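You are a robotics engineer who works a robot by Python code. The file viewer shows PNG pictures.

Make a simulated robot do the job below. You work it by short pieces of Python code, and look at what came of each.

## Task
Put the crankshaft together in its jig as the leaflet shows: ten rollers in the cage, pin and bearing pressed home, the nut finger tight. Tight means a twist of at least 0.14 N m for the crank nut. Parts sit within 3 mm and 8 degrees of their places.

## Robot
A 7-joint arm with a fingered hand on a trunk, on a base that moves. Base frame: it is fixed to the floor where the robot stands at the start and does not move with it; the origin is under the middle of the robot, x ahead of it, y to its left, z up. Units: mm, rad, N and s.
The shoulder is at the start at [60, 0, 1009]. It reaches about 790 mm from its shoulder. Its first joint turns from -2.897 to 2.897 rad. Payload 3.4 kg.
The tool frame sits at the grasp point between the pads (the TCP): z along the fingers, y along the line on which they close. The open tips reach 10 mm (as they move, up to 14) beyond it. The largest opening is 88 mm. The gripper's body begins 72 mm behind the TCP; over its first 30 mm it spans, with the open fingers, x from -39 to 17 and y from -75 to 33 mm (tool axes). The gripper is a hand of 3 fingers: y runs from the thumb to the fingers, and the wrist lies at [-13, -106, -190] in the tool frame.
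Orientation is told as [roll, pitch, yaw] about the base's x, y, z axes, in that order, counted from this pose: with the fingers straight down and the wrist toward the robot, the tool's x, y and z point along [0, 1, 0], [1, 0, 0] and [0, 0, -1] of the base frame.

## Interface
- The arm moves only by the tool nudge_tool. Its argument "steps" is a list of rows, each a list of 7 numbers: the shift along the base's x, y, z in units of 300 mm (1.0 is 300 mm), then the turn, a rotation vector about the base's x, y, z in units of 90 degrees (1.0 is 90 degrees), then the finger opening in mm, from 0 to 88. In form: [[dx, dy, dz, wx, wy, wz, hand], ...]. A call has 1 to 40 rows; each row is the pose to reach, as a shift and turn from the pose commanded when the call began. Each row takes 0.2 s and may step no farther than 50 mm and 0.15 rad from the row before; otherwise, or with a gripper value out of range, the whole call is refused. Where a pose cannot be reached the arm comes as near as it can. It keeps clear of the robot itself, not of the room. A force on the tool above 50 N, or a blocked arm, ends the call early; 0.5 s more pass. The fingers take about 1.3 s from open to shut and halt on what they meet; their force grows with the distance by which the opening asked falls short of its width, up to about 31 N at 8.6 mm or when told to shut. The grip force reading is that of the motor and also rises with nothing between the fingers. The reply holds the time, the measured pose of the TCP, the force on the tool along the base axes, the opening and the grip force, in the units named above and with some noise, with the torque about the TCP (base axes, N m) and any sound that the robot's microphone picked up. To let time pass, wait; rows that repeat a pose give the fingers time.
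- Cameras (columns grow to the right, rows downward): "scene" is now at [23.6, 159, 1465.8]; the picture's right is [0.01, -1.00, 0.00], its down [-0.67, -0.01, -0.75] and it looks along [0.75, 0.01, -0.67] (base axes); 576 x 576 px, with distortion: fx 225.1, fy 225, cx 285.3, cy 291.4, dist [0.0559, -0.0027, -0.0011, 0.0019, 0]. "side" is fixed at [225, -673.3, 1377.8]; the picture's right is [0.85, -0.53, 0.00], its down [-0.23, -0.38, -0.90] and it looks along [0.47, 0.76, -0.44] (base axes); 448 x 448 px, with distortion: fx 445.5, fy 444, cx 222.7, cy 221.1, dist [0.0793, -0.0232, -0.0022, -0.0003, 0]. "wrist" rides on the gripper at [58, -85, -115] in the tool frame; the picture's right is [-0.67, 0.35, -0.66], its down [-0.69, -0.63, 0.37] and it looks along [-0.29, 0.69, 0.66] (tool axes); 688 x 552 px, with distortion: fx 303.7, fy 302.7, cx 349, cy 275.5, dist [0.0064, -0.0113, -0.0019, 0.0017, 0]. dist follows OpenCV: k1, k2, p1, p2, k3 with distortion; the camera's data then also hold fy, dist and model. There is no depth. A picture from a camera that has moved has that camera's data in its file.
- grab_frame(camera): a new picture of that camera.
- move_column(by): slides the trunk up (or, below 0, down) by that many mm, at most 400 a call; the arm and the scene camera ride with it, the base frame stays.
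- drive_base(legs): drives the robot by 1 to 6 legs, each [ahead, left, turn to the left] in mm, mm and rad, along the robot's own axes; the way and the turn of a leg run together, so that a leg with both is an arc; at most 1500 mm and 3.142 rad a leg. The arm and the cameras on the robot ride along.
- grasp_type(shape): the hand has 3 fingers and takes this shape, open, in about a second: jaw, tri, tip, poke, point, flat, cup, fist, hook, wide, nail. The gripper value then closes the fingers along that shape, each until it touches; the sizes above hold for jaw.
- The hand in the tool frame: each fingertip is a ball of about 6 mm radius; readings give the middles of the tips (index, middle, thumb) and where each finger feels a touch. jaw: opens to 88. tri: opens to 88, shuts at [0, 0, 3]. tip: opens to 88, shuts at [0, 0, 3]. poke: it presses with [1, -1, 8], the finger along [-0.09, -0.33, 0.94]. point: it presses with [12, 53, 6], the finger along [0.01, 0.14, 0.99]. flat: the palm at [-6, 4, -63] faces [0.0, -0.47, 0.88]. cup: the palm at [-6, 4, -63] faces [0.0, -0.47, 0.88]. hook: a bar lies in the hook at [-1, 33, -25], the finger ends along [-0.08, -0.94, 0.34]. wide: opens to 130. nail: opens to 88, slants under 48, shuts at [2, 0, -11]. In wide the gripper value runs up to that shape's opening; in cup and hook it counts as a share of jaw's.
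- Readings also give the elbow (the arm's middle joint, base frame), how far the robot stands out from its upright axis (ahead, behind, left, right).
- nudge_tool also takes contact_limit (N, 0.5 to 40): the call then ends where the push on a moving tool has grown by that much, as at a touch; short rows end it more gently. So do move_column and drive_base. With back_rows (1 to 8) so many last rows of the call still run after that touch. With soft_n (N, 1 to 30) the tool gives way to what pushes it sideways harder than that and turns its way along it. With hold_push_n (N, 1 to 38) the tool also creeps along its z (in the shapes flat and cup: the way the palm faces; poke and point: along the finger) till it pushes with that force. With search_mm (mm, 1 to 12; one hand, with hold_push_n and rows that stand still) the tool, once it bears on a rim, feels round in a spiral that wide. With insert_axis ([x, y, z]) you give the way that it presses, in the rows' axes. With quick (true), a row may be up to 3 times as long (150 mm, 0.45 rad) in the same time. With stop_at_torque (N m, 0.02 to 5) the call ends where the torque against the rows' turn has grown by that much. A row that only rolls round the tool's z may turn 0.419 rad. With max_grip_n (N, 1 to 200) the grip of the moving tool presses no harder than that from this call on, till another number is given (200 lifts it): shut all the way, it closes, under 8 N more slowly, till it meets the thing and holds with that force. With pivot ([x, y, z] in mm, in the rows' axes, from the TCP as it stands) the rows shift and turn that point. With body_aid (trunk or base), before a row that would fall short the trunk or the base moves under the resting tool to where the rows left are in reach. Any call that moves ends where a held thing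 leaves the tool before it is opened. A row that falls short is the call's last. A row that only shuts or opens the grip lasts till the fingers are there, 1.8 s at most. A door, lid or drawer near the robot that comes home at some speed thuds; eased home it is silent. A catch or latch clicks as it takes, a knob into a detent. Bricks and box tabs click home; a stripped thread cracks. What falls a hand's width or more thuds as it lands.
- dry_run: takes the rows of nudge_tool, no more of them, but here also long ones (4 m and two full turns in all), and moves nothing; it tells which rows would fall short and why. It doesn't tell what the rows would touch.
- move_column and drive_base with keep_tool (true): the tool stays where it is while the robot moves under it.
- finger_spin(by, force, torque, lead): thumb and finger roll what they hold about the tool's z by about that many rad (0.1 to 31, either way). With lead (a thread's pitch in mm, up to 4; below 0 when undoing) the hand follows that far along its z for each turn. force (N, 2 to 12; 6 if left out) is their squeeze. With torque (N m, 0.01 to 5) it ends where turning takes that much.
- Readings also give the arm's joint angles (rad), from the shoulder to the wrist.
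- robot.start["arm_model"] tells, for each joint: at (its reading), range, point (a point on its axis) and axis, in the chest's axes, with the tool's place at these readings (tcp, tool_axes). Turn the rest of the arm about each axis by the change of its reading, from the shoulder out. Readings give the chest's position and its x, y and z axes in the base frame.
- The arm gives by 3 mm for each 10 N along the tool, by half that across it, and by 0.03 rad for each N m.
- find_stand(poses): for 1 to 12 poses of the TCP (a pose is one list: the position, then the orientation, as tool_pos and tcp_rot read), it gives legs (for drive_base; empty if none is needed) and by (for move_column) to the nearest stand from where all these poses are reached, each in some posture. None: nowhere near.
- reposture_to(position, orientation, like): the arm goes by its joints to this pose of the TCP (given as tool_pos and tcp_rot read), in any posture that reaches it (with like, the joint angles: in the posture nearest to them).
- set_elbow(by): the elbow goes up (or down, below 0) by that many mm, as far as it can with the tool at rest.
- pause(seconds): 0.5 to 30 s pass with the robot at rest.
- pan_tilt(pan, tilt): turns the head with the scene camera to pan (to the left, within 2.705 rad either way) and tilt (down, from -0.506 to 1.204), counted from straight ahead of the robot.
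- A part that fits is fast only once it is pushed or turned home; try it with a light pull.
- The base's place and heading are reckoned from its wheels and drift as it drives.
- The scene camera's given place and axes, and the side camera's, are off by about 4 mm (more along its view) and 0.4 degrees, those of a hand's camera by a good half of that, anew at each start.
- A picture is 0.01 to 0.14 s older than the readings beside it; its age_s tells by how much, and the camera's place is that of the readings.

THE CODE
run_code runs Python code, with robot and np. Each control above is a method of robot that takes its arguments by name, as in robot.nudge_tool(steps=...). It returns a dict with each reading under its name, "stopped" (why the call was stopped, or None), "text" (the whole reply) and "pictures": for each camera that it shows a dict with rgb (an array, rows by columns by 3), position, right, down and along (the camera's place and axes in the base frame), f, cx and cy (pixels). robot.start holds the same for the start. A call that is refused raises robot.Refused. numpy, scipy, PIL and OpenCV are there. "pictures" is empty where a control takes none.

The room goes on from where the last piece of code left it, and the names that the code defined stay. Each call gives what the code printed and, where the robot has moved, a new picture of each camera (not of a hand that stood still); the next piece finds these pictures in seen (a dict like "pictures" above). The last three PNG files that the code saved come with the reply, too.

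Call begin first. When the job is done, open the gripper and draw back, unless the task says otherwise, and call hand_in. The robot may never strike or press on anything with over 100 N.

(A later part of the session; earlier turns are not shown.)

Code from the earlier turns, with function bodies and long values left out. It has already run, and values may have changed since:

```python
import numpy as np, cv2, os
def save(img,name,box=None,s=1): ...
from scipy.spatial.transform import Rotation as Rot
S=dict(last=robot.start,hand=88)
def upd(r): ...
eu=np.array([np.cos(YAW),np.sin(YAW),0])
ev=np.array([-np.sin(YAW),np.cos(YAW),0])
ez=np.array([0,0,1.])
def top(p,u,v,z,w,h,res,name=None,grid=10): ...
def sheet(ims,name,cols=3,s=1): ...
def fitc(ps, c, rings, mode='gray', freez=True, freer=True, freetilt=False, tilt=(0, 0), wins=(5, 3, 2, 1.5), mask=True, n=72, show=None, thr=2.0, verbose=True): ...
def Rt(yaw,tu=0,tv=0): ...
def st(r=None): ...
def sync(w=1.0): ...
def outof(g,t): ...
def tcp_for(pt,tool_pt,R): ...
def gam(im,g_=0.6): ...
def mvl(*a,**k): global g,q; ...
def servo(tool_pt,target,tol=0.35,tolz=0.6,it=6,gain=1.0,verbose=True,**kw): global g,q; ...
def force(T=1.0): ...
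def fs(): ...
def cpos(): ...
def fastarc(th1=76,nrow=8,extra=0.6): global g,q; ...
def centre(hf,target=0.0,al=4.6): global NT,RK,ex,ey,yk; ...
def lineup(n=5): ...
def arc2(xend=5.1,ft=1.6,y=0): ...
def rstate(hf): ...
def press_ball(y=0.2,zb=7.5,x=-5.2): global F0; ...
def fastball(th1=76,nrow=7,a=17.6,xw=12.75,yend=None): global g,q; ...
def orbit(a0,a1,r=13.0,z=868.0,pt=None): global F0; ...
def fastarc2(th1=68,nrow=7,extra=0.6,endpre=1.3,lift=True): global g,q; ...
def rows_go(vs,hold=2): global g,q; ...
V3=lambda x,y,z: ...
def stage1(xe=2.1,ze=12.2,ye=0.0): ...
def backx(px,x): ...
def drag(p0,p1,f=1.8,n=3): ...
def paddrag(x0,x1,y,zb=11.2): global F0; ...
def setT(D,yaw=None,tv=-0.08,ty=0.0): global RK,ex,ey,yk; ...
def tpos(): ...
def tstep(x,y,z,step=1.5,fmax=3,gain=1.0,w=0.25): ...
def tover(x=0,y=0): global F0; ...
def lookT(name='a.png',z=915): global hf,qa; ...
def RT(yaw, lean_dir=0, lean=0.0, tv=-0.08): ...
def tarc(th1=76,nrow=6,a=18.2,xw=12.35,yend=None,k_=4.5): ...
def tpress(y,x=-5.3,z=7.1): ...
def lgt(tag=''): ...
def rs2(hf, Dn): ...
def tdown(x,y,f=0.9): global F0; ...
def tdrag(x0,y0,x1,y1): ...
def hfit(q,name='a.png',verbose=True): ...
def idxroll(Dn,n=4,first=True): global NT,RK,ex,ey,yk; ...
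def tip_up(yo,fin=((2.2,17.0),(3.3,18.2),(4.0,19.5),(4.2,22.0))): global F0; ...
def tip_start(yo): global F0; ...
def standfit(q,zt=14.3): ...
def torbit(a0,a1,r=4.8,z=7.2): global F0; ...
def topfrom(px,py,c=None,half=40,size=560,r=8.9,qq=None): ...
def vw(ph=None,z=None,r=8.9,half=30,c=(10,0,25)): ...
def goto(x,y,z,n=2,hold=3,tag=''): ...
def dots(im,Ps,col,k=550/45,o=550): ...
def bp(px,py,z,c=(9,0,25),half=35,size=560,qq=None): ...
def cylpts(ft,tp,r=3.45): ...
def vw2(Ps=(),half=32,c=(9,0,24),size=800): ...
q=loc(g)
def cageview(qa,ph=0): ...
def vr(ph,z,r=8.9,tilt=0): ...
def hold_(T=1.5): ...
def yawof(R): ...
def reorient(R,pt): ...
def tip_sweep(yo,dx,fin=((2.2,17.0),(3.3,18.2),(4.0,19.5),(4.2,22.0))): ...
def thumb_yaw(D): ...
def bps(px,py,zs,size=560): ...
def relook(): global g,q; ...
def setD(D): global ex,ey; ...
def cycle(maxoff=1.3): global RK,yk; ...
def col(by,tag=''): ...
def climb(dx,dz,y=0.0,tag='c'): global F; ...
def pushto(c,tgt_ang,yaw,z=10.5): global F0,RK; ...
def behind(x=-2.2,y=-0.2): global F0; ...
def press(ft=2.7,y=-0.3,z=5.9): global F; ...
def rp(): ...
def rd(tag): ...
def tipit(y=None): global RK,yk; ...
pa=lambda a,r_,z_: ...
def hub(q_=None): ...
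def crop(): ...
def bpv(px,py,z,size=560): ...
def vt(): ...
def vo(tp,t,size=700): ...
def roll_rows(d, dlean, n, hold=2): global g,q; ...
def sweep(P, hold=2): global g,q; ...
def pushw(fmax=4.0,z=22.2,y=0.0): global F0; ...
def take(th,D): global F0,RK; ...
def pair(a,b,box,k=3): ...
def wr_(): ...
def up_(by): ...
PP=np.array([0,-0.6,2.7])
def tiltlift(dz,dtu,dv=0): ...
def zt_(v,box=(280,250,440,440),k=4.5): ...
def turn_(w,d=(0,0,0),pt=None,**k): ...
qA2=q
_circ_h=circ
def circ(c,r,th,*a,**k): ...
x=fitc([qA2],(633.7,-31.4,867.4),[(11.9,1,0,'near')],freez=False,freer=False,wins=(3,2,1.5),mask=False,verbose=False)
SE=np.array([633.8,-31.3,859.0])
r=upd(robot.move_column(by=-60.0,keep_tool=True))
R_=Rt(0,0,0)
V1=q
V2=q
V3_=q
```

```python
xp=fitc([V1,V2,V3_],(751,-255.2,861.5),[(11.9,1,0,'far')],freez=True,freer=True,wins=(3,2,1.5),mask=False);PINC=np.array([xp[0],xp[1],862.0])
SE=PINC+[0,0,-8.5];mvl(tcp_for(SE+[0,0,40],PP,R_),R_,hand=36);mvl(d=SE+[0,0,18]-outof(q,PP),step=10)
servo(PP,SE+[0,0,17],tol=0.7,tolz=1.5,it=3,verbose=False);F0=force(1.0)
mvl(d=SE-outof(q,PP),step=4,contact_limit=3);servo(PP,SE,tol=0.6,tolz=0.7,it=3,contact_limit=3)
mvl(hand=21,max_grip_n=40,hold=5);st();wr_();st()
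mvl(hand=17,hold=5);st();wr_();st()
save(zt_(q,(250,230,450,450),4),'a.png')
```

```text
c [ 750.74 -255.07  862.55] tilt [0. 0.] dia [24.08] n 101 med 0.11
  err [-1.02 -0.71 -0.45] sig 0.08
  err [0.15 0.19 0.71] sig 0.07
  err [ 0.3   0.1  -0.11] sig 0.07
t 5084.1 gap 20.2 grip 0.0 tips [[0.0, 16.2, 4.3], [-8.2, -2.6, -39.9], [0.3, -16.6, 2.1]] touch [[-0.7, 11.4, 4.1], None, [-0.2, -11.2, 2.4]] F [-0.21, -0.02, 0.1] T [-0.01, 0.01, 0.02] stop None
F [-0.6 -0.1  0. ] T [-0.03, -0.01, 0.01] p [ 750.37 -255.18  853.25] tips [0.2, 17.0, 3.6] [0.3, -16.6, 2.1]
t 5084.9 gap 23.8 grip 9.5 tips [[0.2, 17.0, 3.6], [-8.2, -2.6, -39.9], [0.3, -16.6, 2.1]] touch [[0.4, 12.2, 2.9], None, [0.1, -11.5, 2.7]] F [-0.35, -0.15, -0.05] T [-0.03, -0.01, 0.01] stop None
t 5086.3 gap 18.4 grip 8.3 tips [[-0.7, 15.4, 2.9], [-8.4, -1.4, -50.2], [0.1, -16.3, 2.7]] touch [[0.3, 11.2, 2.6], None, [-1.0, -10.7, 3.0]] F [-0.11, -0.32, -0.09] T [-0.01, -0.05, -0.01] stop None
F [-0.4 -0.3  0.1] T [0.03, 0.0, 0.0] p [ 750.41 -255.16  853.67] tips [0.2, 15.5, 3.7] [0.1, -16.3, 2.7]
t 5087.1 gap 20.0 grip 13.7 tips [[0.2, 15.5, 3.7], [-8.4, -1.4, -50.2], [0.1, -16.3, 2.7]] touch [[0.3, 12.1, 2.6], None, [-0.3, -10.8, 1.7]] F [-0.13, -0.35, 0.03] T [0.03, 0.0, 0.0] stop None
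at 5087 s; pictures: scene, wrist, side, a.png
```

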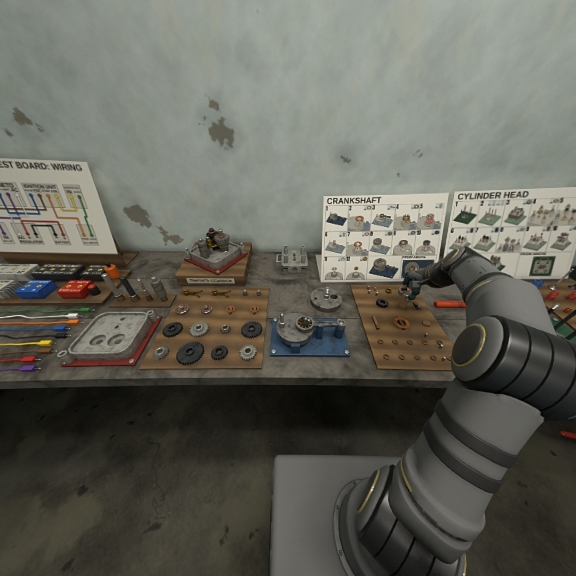

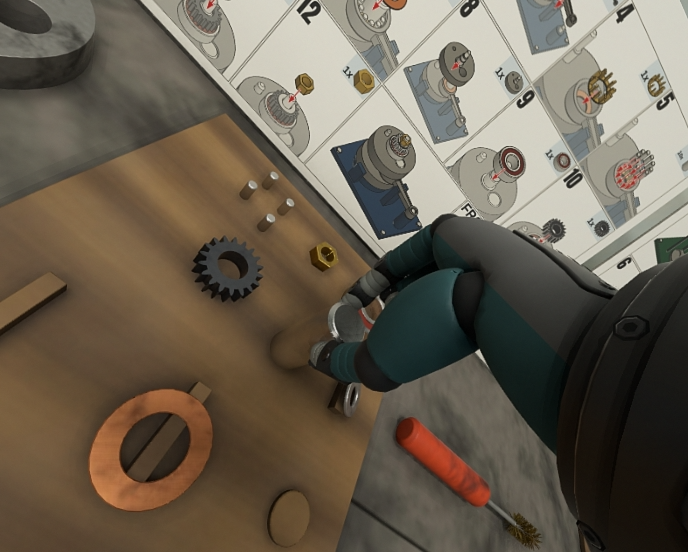

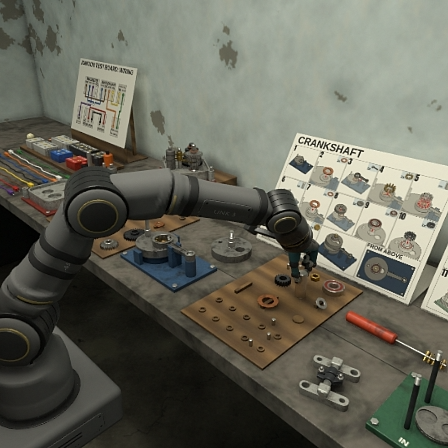

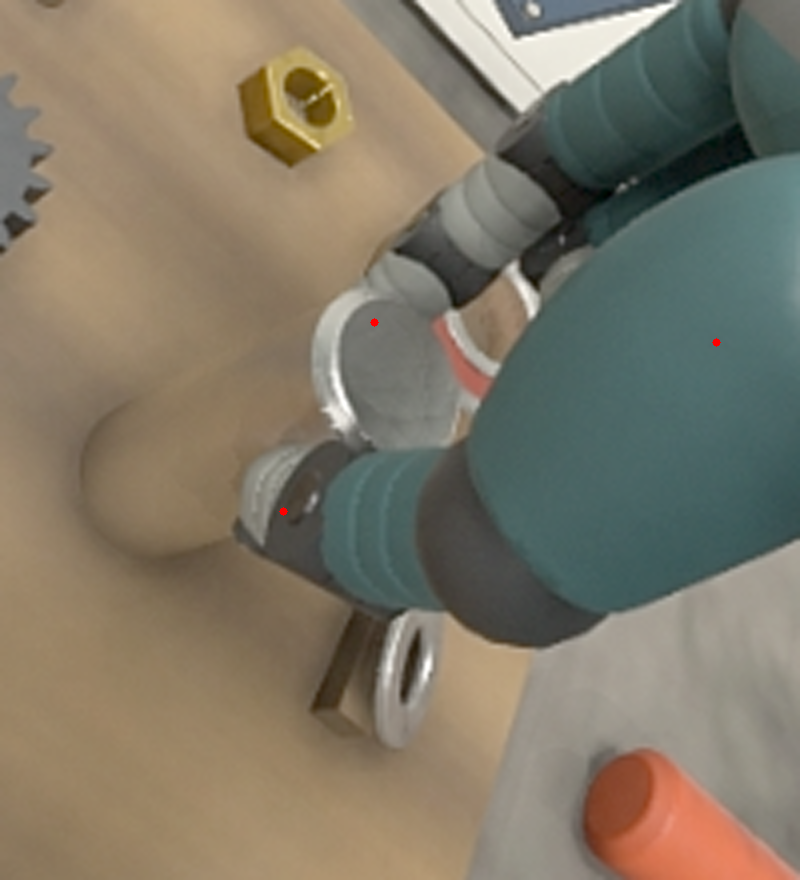

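```python
mvl(hand=36,hold=4);mvl(d=(0,0,30),step=8);mvl(d=(0,0,50))
SE=np.array([635.5,131.5,888.0]);mvl(tcp_for(SE+[0,0,45],PP,R_),R_,hand=24);mvl(d=SE+[0,0,22]-outof(q,PP),step=10)
servo(PP,SE+[0,0,20],tol=0.7,tolz=1.5,it=3,verbose=False);F0=force(1.0);print(q['nin'],q['sig'])
mvl(d=SE-outof(q,PP),step=4,contact_limit=3);servo(PP,SE,tol=0.6,tolz=0.7,it=3,contact_limit=3)
mvl(hand=7,max_grip_n=40,hold=5);st();wr_();st()
save(zt_(q,(250,230,450,450),4),'a.png')
mvl(hand=24,hold=4); mvl(d=(0,0,35),step=8)
```

```text
285 0.08728578244028037
  err [ 0.54 -0.41  0.62] sig 0.08
  err [-0.02  0.82 -0.36] sig 0.08
  err [-0.13 -0.85  0.1 ] sig 0.08
  err [-0.53  0.51  0.49] sig 0.08
t 5104.8 gap 7.1 grip 3.1 tips [[1.5, 6.0, 3.5], [-7.4, -2.9, -46.9], [0.7, -11.9, 2.3]] touch [[1.1, 2.2, 2.8], None, [1.6, -8.1, 1.5]] F [-0.52, -0.25, 0.04] T [-0.04, 0.01, 0.02] stop None
F [ 0.3 -0.3  0.4] T [0.02, 0.0, 0.02] p [635.94 130.84 887.52] tips [1.5, 6.0, 3.5] [0.7, -11.9, 2.3]
t 5105.6 gap 8.9 grip 7.4 tips [[1.5, 6.0, 3.5], [-6.6, -2.8, -46.1], [0.7, -11.9, 2.3]] touch [[0.6, 1.5, 2.6], None, [1.1, -8.2, 2.0]] F [-0.09, -0.15, 0.27] T [0.02, 0.0, 0.02] stop None
at 5109 s; pictures: scene, wrist, side, a.png
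```

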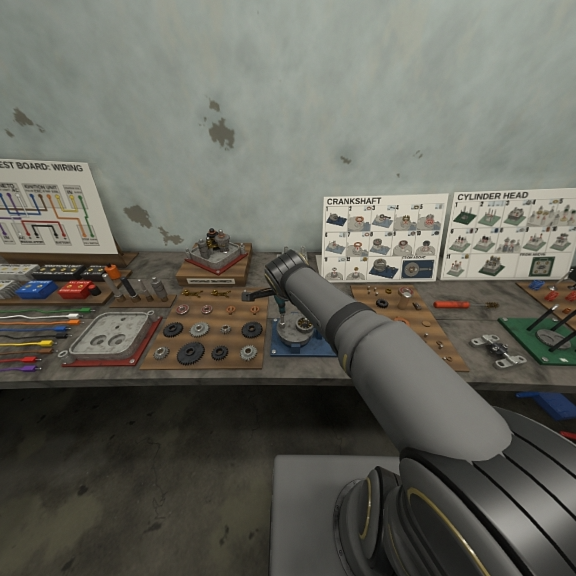

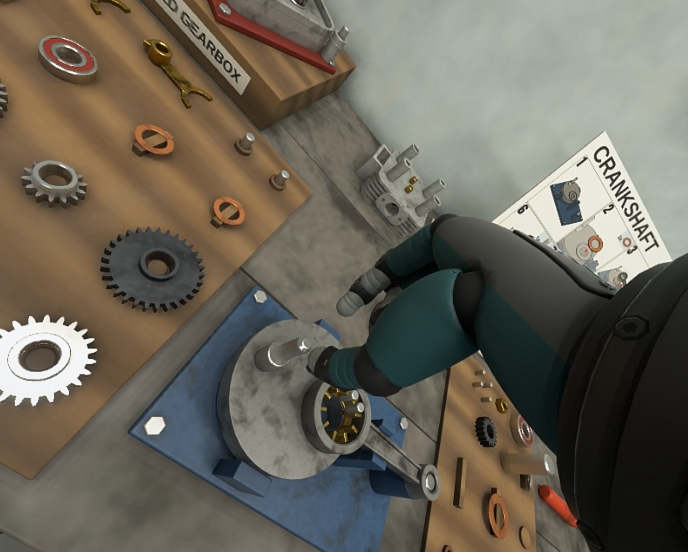

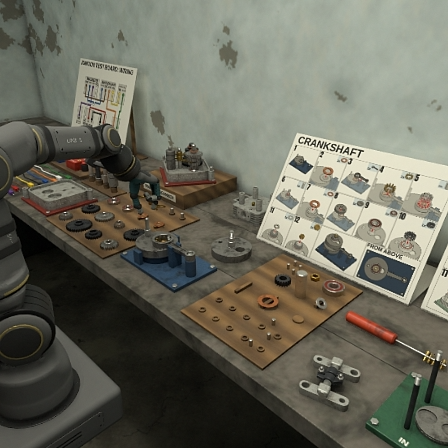

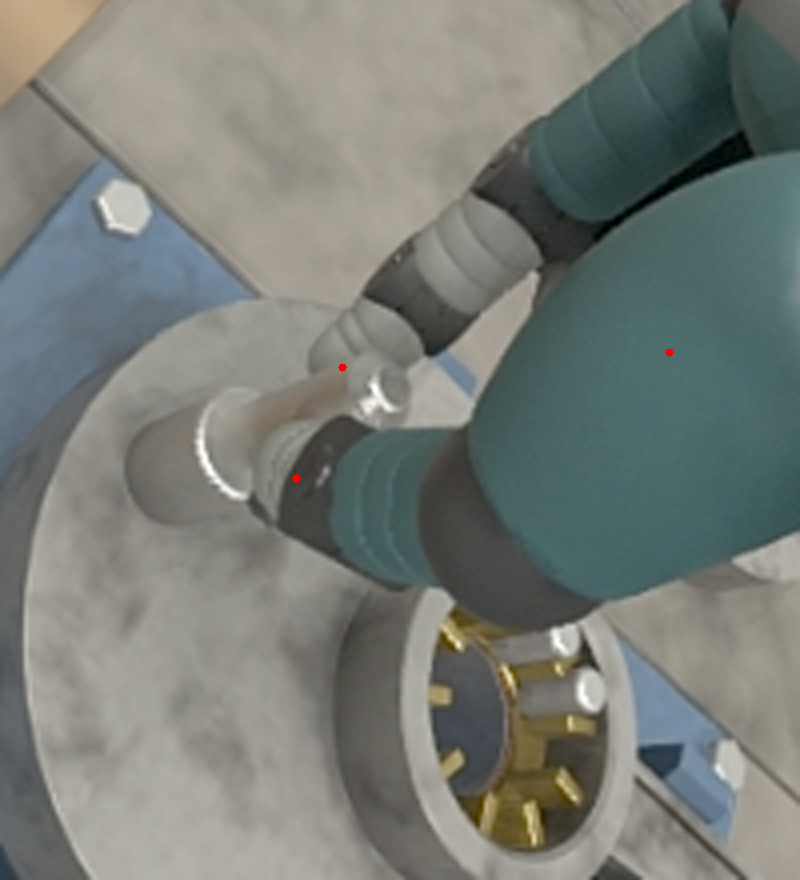

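```python
GR=np.array([633.4,8.0,845.5]);mvl(tcp_for(GR+[0,0,75],PP,R_),R_,hand=28);mvl(d=GR+[0,0,29]-outof(q,PP),step=12)
servo(PP,GR+[0,0,28],tol=0.7,tolz=1.5,it=3,verbose=False);F0=force(1.0);print(S['last']['joint angles'])
mvl(d=GR-outof(q,PP),step=5,contact_limit=3);servo(PP,GR,tol=0.7,tolz=0.9,it=2,contact_limit=3)
mvl(hand=12,max_grip_n=10,hold=4);st();wr_()
mvl(hand=5,hold=4);st();wr_();qG=q
save(zt_(q,(230,210,450,450),4),'a.png')
```

```text
[0.323, -0.25, 0.393, 2.185, 0.072, 0.543, 0.045]
  err [-0.98 -0.81 -1.49] sig 0.06
  err [-0.14  0.12 -0.16] sig 0.06
t 5117.6 gap 10.9 grip 0.0 tips [[0.9, 12.3, 3.4], [-6.8, -3.1, -39.6], [-0.7, -12.4, 2.0]] touch None F [0.0, 0.04, -0.12] T [-0.01, 0.01, 0.0] stop None
F [-0.3 -0.1  0.1] T [-0.01, 0.04, 0.0] p [633.51   7.92 845.69] tips [0.9, 12.3, 3.4] [-0.7, -12.4, 2.0]
t 5120.4 gap 2.8 grip 0.5 tips [[1.1, 5.9, 3.2], [-6.9, -3.0, -42.3], [0.0, -8.8, 2.5]] touch None F [0.14, 0.04, -0.05] T [0.03, -0.02, 0.0] stop None
F [-0.4 -0.1  0.3] T [0.02, -0.02, 0.0] p [633.48   7.95 845.49] tips [1.0, 4.3, 2.3] [-0.4, -6.7, 2.2]
at 5121 s; pictures: scene, wrist, side, a.png
```

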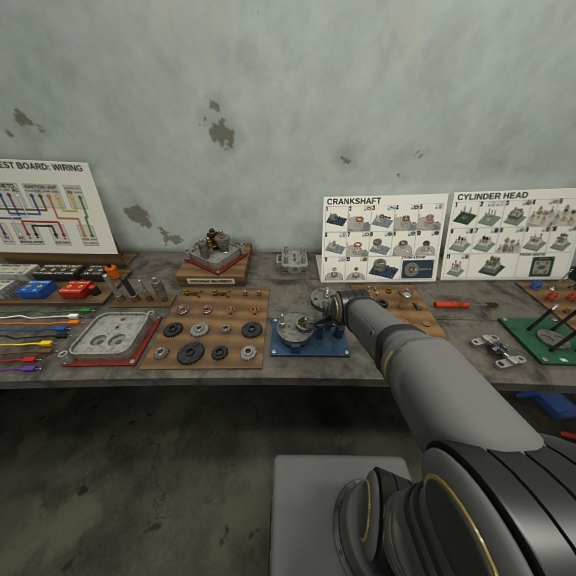

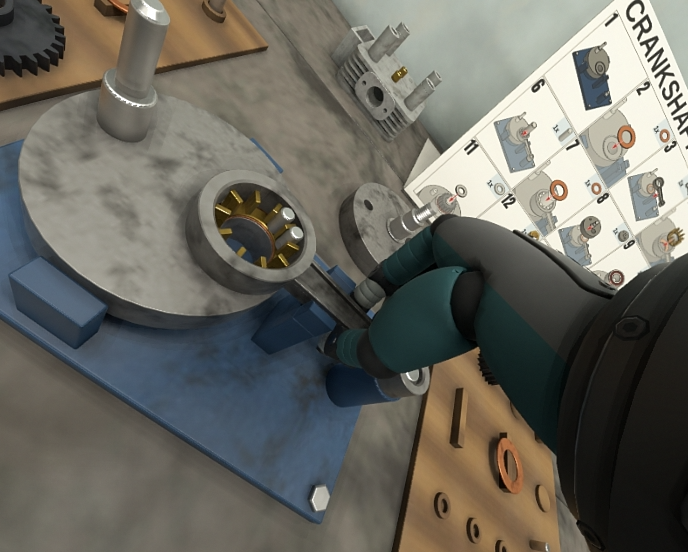

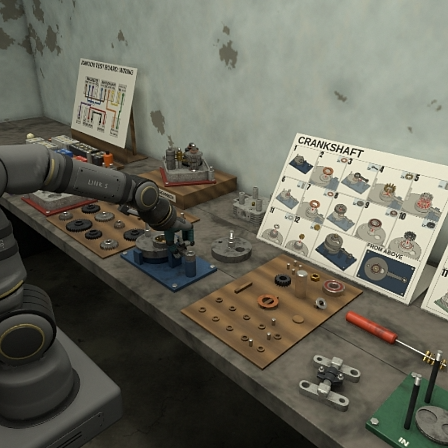

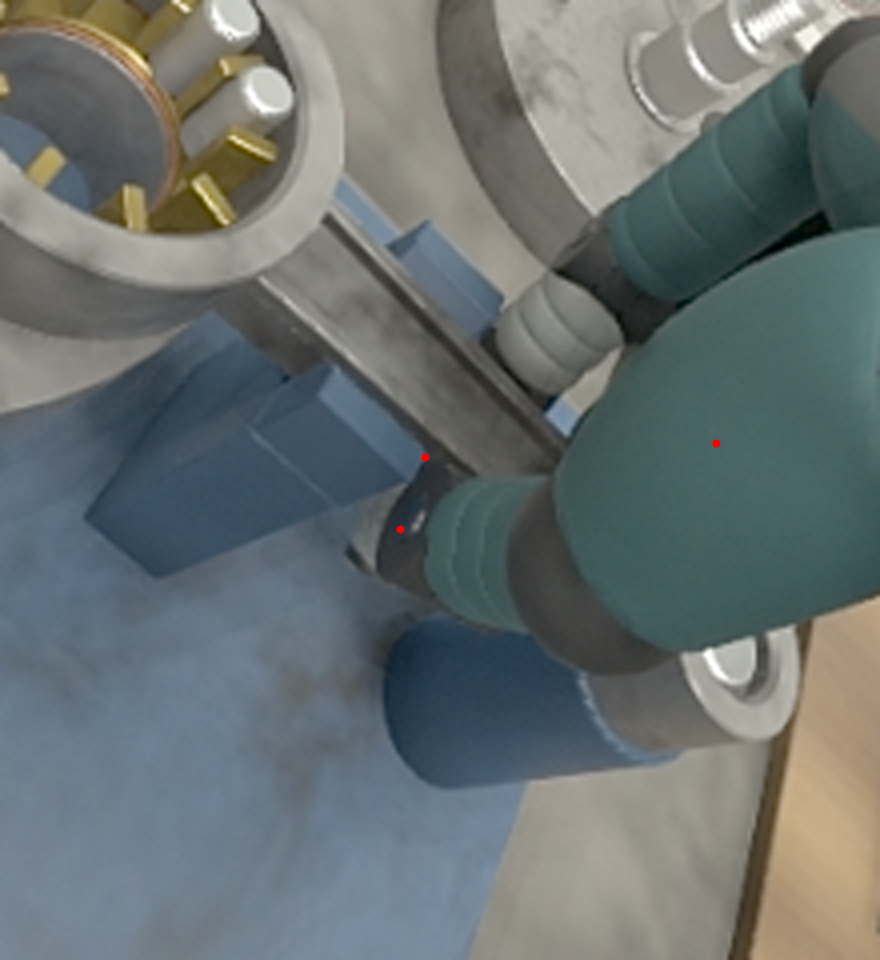

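```python
for k in range(4):
    up_(3);L=S['last'];print('   ',L['finger_gap'],L['grip_force'],L.get('touch'))
    if np.linalg.norm(fs()-F0)>8: break
pair(qG,q,(170,160,470,460),2.3)
```

```text
F [ 0.1 -0.1 -0.9] T [-0.02, -0.04, -0.02] p [633.6    8.02 848.27] tips [0.6, 7.5, 2.5] [0.8, -10.0, 2.6]
    6.4 1.8 None
F [-0.4 -0.2 -0.4] T [0.02, -0.01, -0.01] p [633.15   7.63 851.05] tips [1.6, 7.7, 4.1] [-0.3, -9.4, 3.4]
    4.5 0.4 None
F [ 1.   0.6 -0.8] T [0.02, 0.0, 0.0] p [633.86   7.77 854.27] tips [0.6, 5.5, 4.5] [-0.1, -9.5, 2.5]
    0.0 0.3 [[0.7, 4.6, 0.8], None, [0.2, -9.2, -0.3]]
F [ 2.2 -0.2 -1.6] T [0.0, -0.01, 0.03] p [634.04   7.84 856.74] tips [0.6, 5.5, 4.5] [-0.1, -9.5, 2.5]
    0.0 1.1 [[1.2, 5.0, 1.5], None, [-0.2, -8.9, 0.1]]
at 5128 s; pictures: scene, wrist, side, a.png
```

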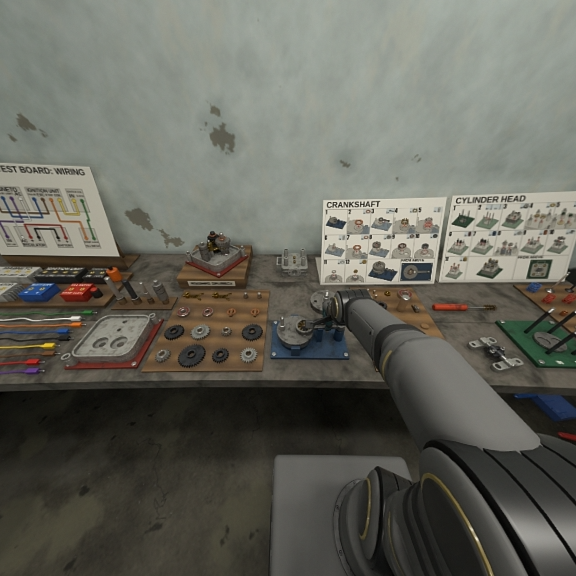

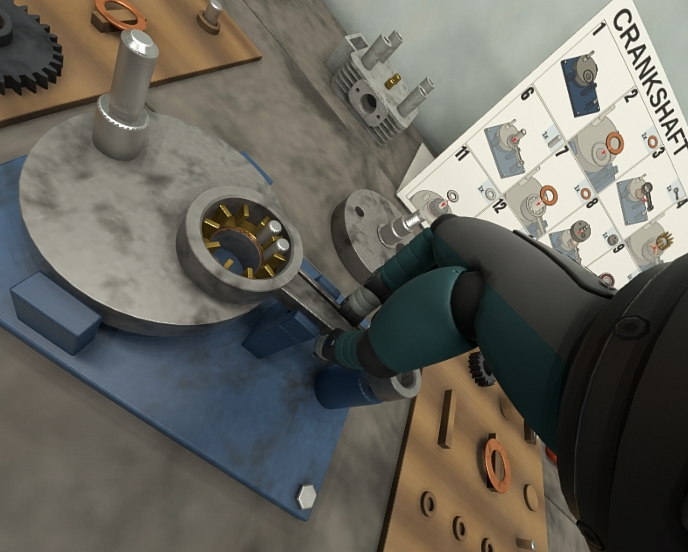

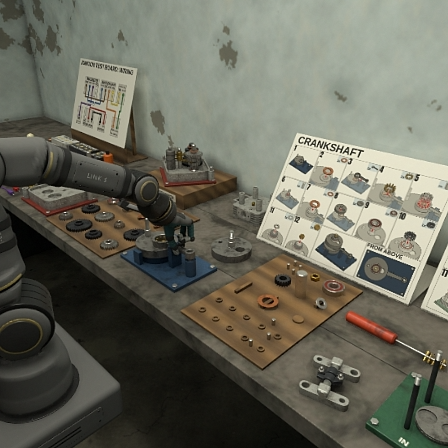

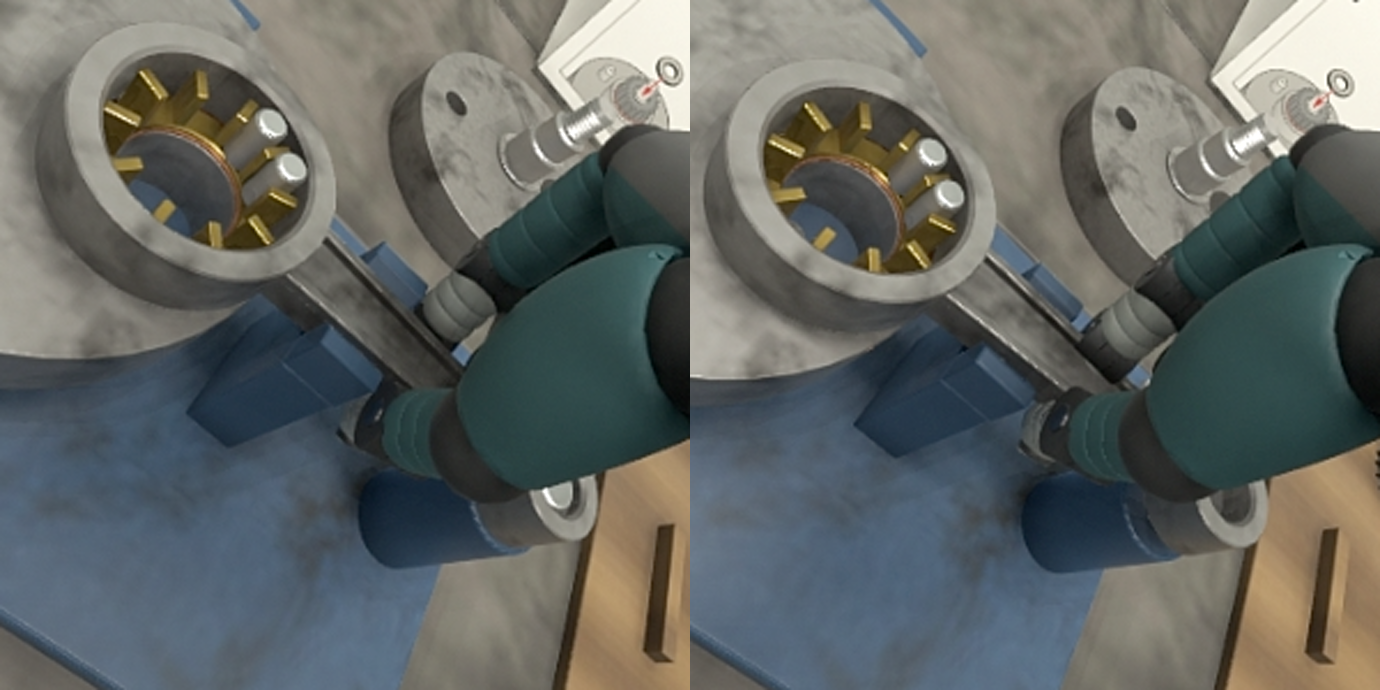

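```python
mvl(d=(1.0,0.5,0),w=0);wr_();q1=q
for k in range(3):
    up_(3);L=S['last'];print('   ',L['finger_gap'],L['grip_force'],L.get('touch'))
    if np.linalg.norm(fs()-F0)>6: break
pair(q1,q,(170,160,470,460),2.3)
```

```text
F [ 1.8 -0.1 -1.3] T [0.01, 0.04, -0.01] p [634.02   7.86 856.76] tips [0.6, 5.5, 4.5] [-0.1, -9.5, 2.5]
F [ 0.6 -0.4 -1.3] T [0.02, 0.0, -0.06] p [634.74   8.29 859.14] tips [0.6, 5.5, 4.5] [-0.4, -11.1, 3.4]
    0.0 0.8 [[1.2, 3.9, 0.2], None, [-0.2, -9.8, -0.2]]
F [ 1.   0.5 -1.6] T [0.0, -0.02, 0.01] p [634.28   8.47 862.96] tips [0.6, 5.5, 4.5] [-0.4, -11.1, 3.4]
    0.0 0.6 [[1.7, 3.7, 0.8], None, [0.4, -10.0, 0.8]]
F [ 0.3 -0.  -1.2] T [-0.03, -0.01, 0.02] p [633.88   7.97 865.33] tips [0.6, 5.5, 4.5] [-0.4, -11.1, 3.4]
    0.0 0.5 [[2.6, 3.8, 1.4], None, [-0.4, -9.4, 0.3]]
at 5134 s; pictures: scene, wrist, side, a.png
```

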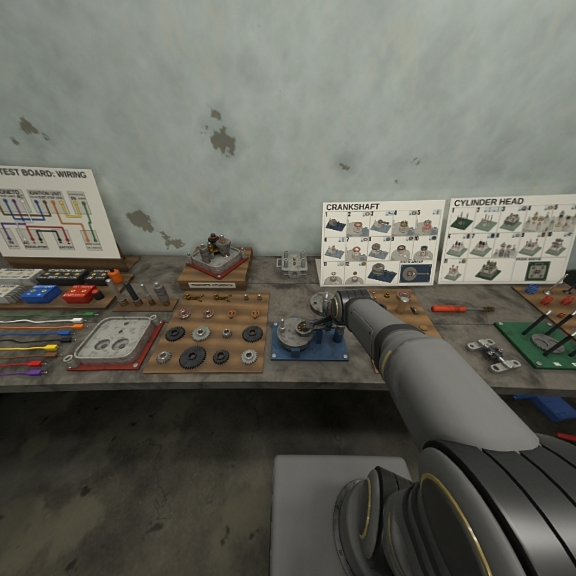

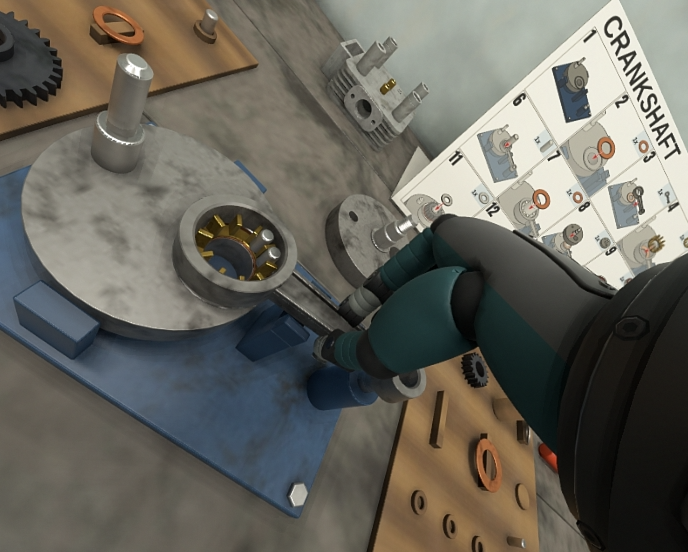

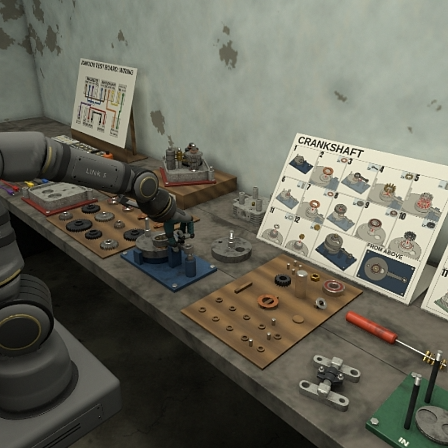

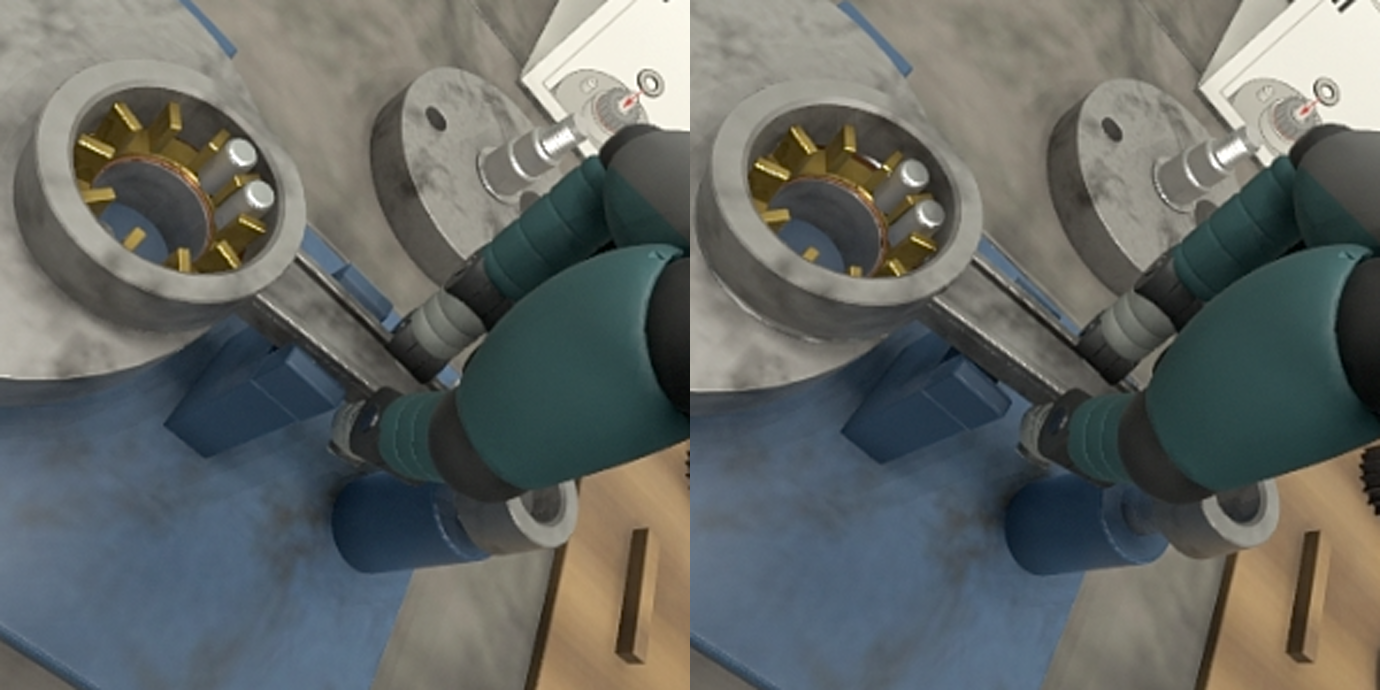

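```python
up_(2);q1=q
mvl(d=(0,5.5,0),step=1.5,w=0);wr_();print(S['last'].get('touch'))
pair(q1,q,(170,160,470,460),2.3)
```

```text
F [ 0.1 -0.  -1.2] T [-0.03, -0.03, -0.01] p [634.28   8.42 867.59] tips [0.1, 3.7, 3.9] [-0.4, -11.1, 3.4]
F [ 0.5 -1.2 -0.9] T [0.02, 0.0, 0.0] p [634.08  14.16 867.92] tips [0.1, 3.7, 3.9] [-0.4, -11.1, 3.4]
[[1.9, 3.4, 0.9], None, [1.5, -9.6, 1.2]]
at 5138 s; pictures: scene, wrist, side, a.png
```

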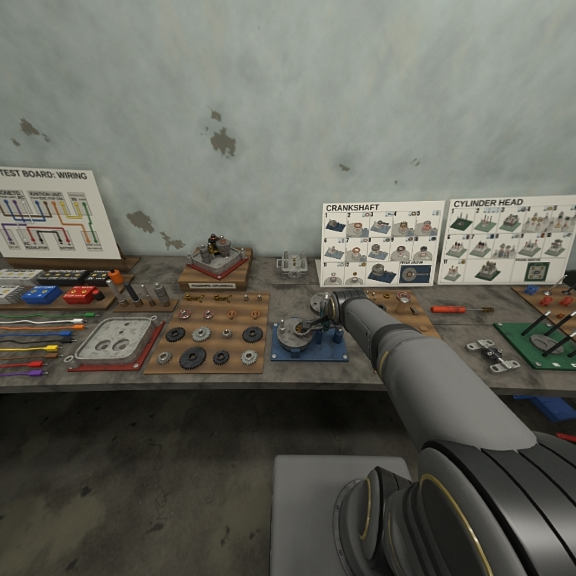

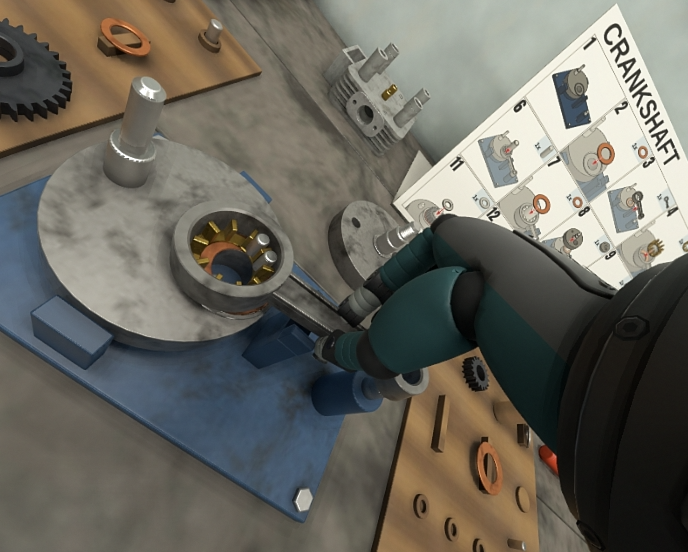

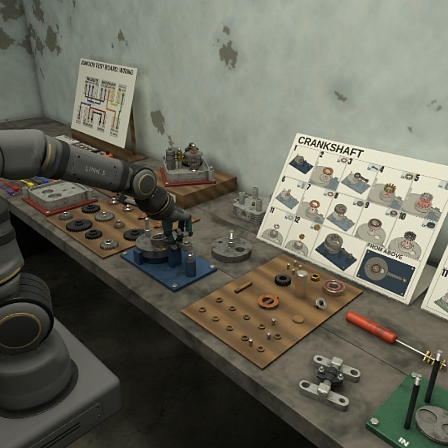

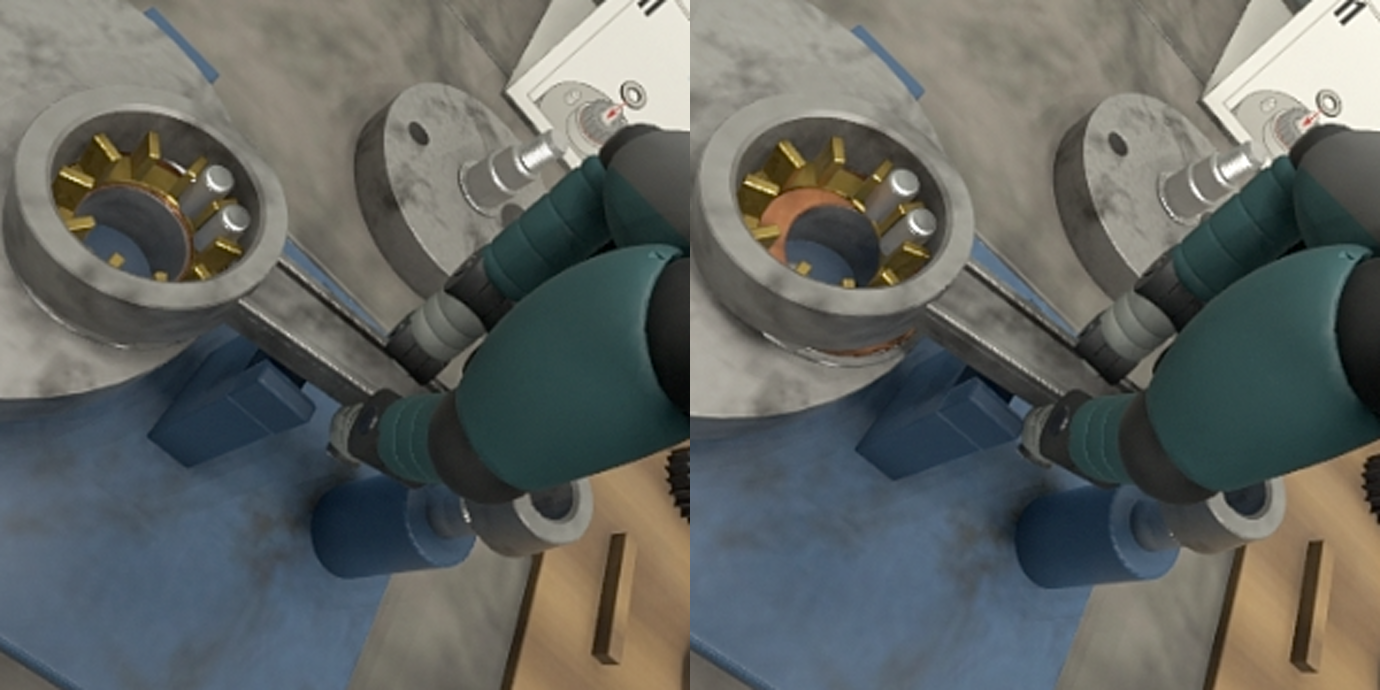

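```python
q1=q;up_(-2.5);print(S['last'].get('touch'));up_(-2.0);print(S['last'].get('touch'))
mvl(d=(0,-1.5,-2.5),step=1.0,w=0,contact_limit=4);wr_();print(S['last'].get('touch'))
pair(q1,q,(170,160,470,460),2.3)
```

```text
F [-0.5 -2.2  0.6] T [-0.01, 0.0, 0.02] p [633.37  14.26 865.94] tips [0.1, 3.7, 3.9] [-0.4, -11.1, 3.4]
[[2.6, 4.6, 1.7], None, [-0.7, -9.4, 0.2]]
F [-0.7 -2.6  1.8] T [0.01, 0.03, -0.03] p [633.76  13.96 864.58] tips [0.7, 2.8, 3.3] [-0.4, -11.1, 3.4]
[[3.2, 4.5, 1.7], None, [0.7, -10.7, -0.9]]
F [ 1.3 -0.2  1.1] T [-0.02, -0.01, -0.01] p [633.89  12.85 861.66] tips [0.8, 4.2, 2.7] [-0.4, -11.1, 3.4]
[[3.2, 4.4, -0.2], None, [-0.5, -10.5, -2.5]]
at 5142 s; pictures: scene, wrist, side, a.png
```

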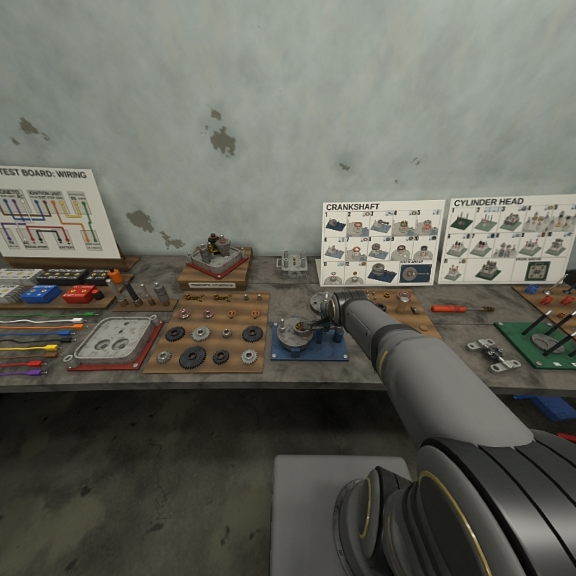

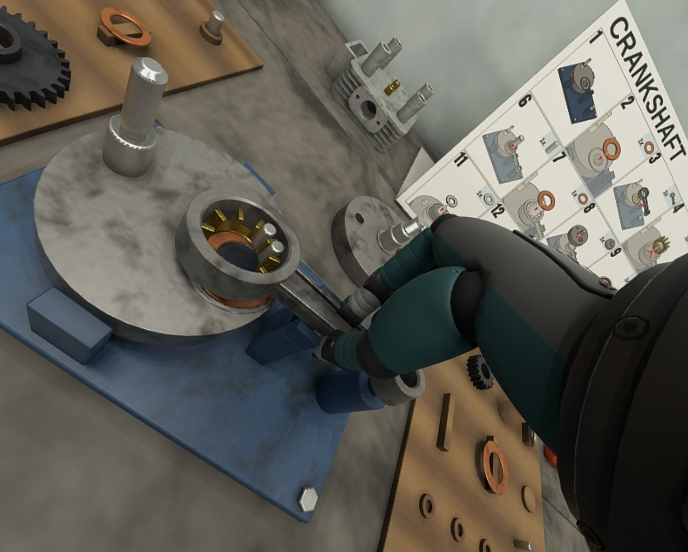

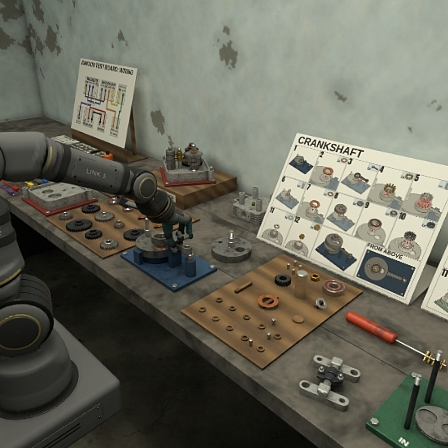

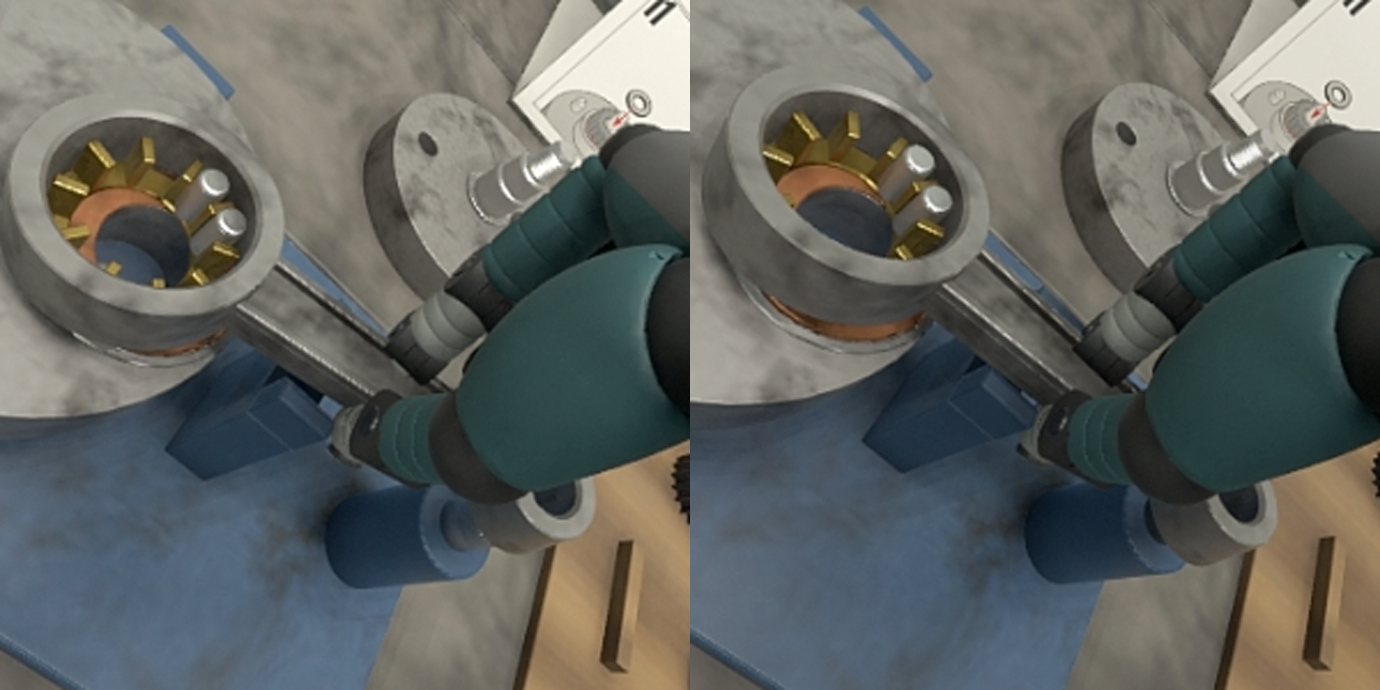

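```python
mvl(hand=14,hold=3);mvl(hand=28,hold=3);wr_();q1=q
mvl(d=(0,-1,30),step=6,contact_limit=4);mvl((690,20,935),Rt(0,0,0));qA3=q
mvl((640,10,925));qA4=q
sheet([gam(top(qA3,635,30,869,180,70,7),0.8),gam(top(qA4,635,30,869,180,70,7),0.8)],'a.png',cols=1)
save(zt_(q1,(150,150,450,450),3),'b.png')
```

```text
F [-0.1 -0.2  0.4] T [0.01, -0.02, -0.03] p [633.62  12.95 861.47] tips [0.5, 20.1, 3.0] [0.3, -21.9, 2.4]
at 5150 s; pictures: scene, wrist, side, a.png, b.png
```

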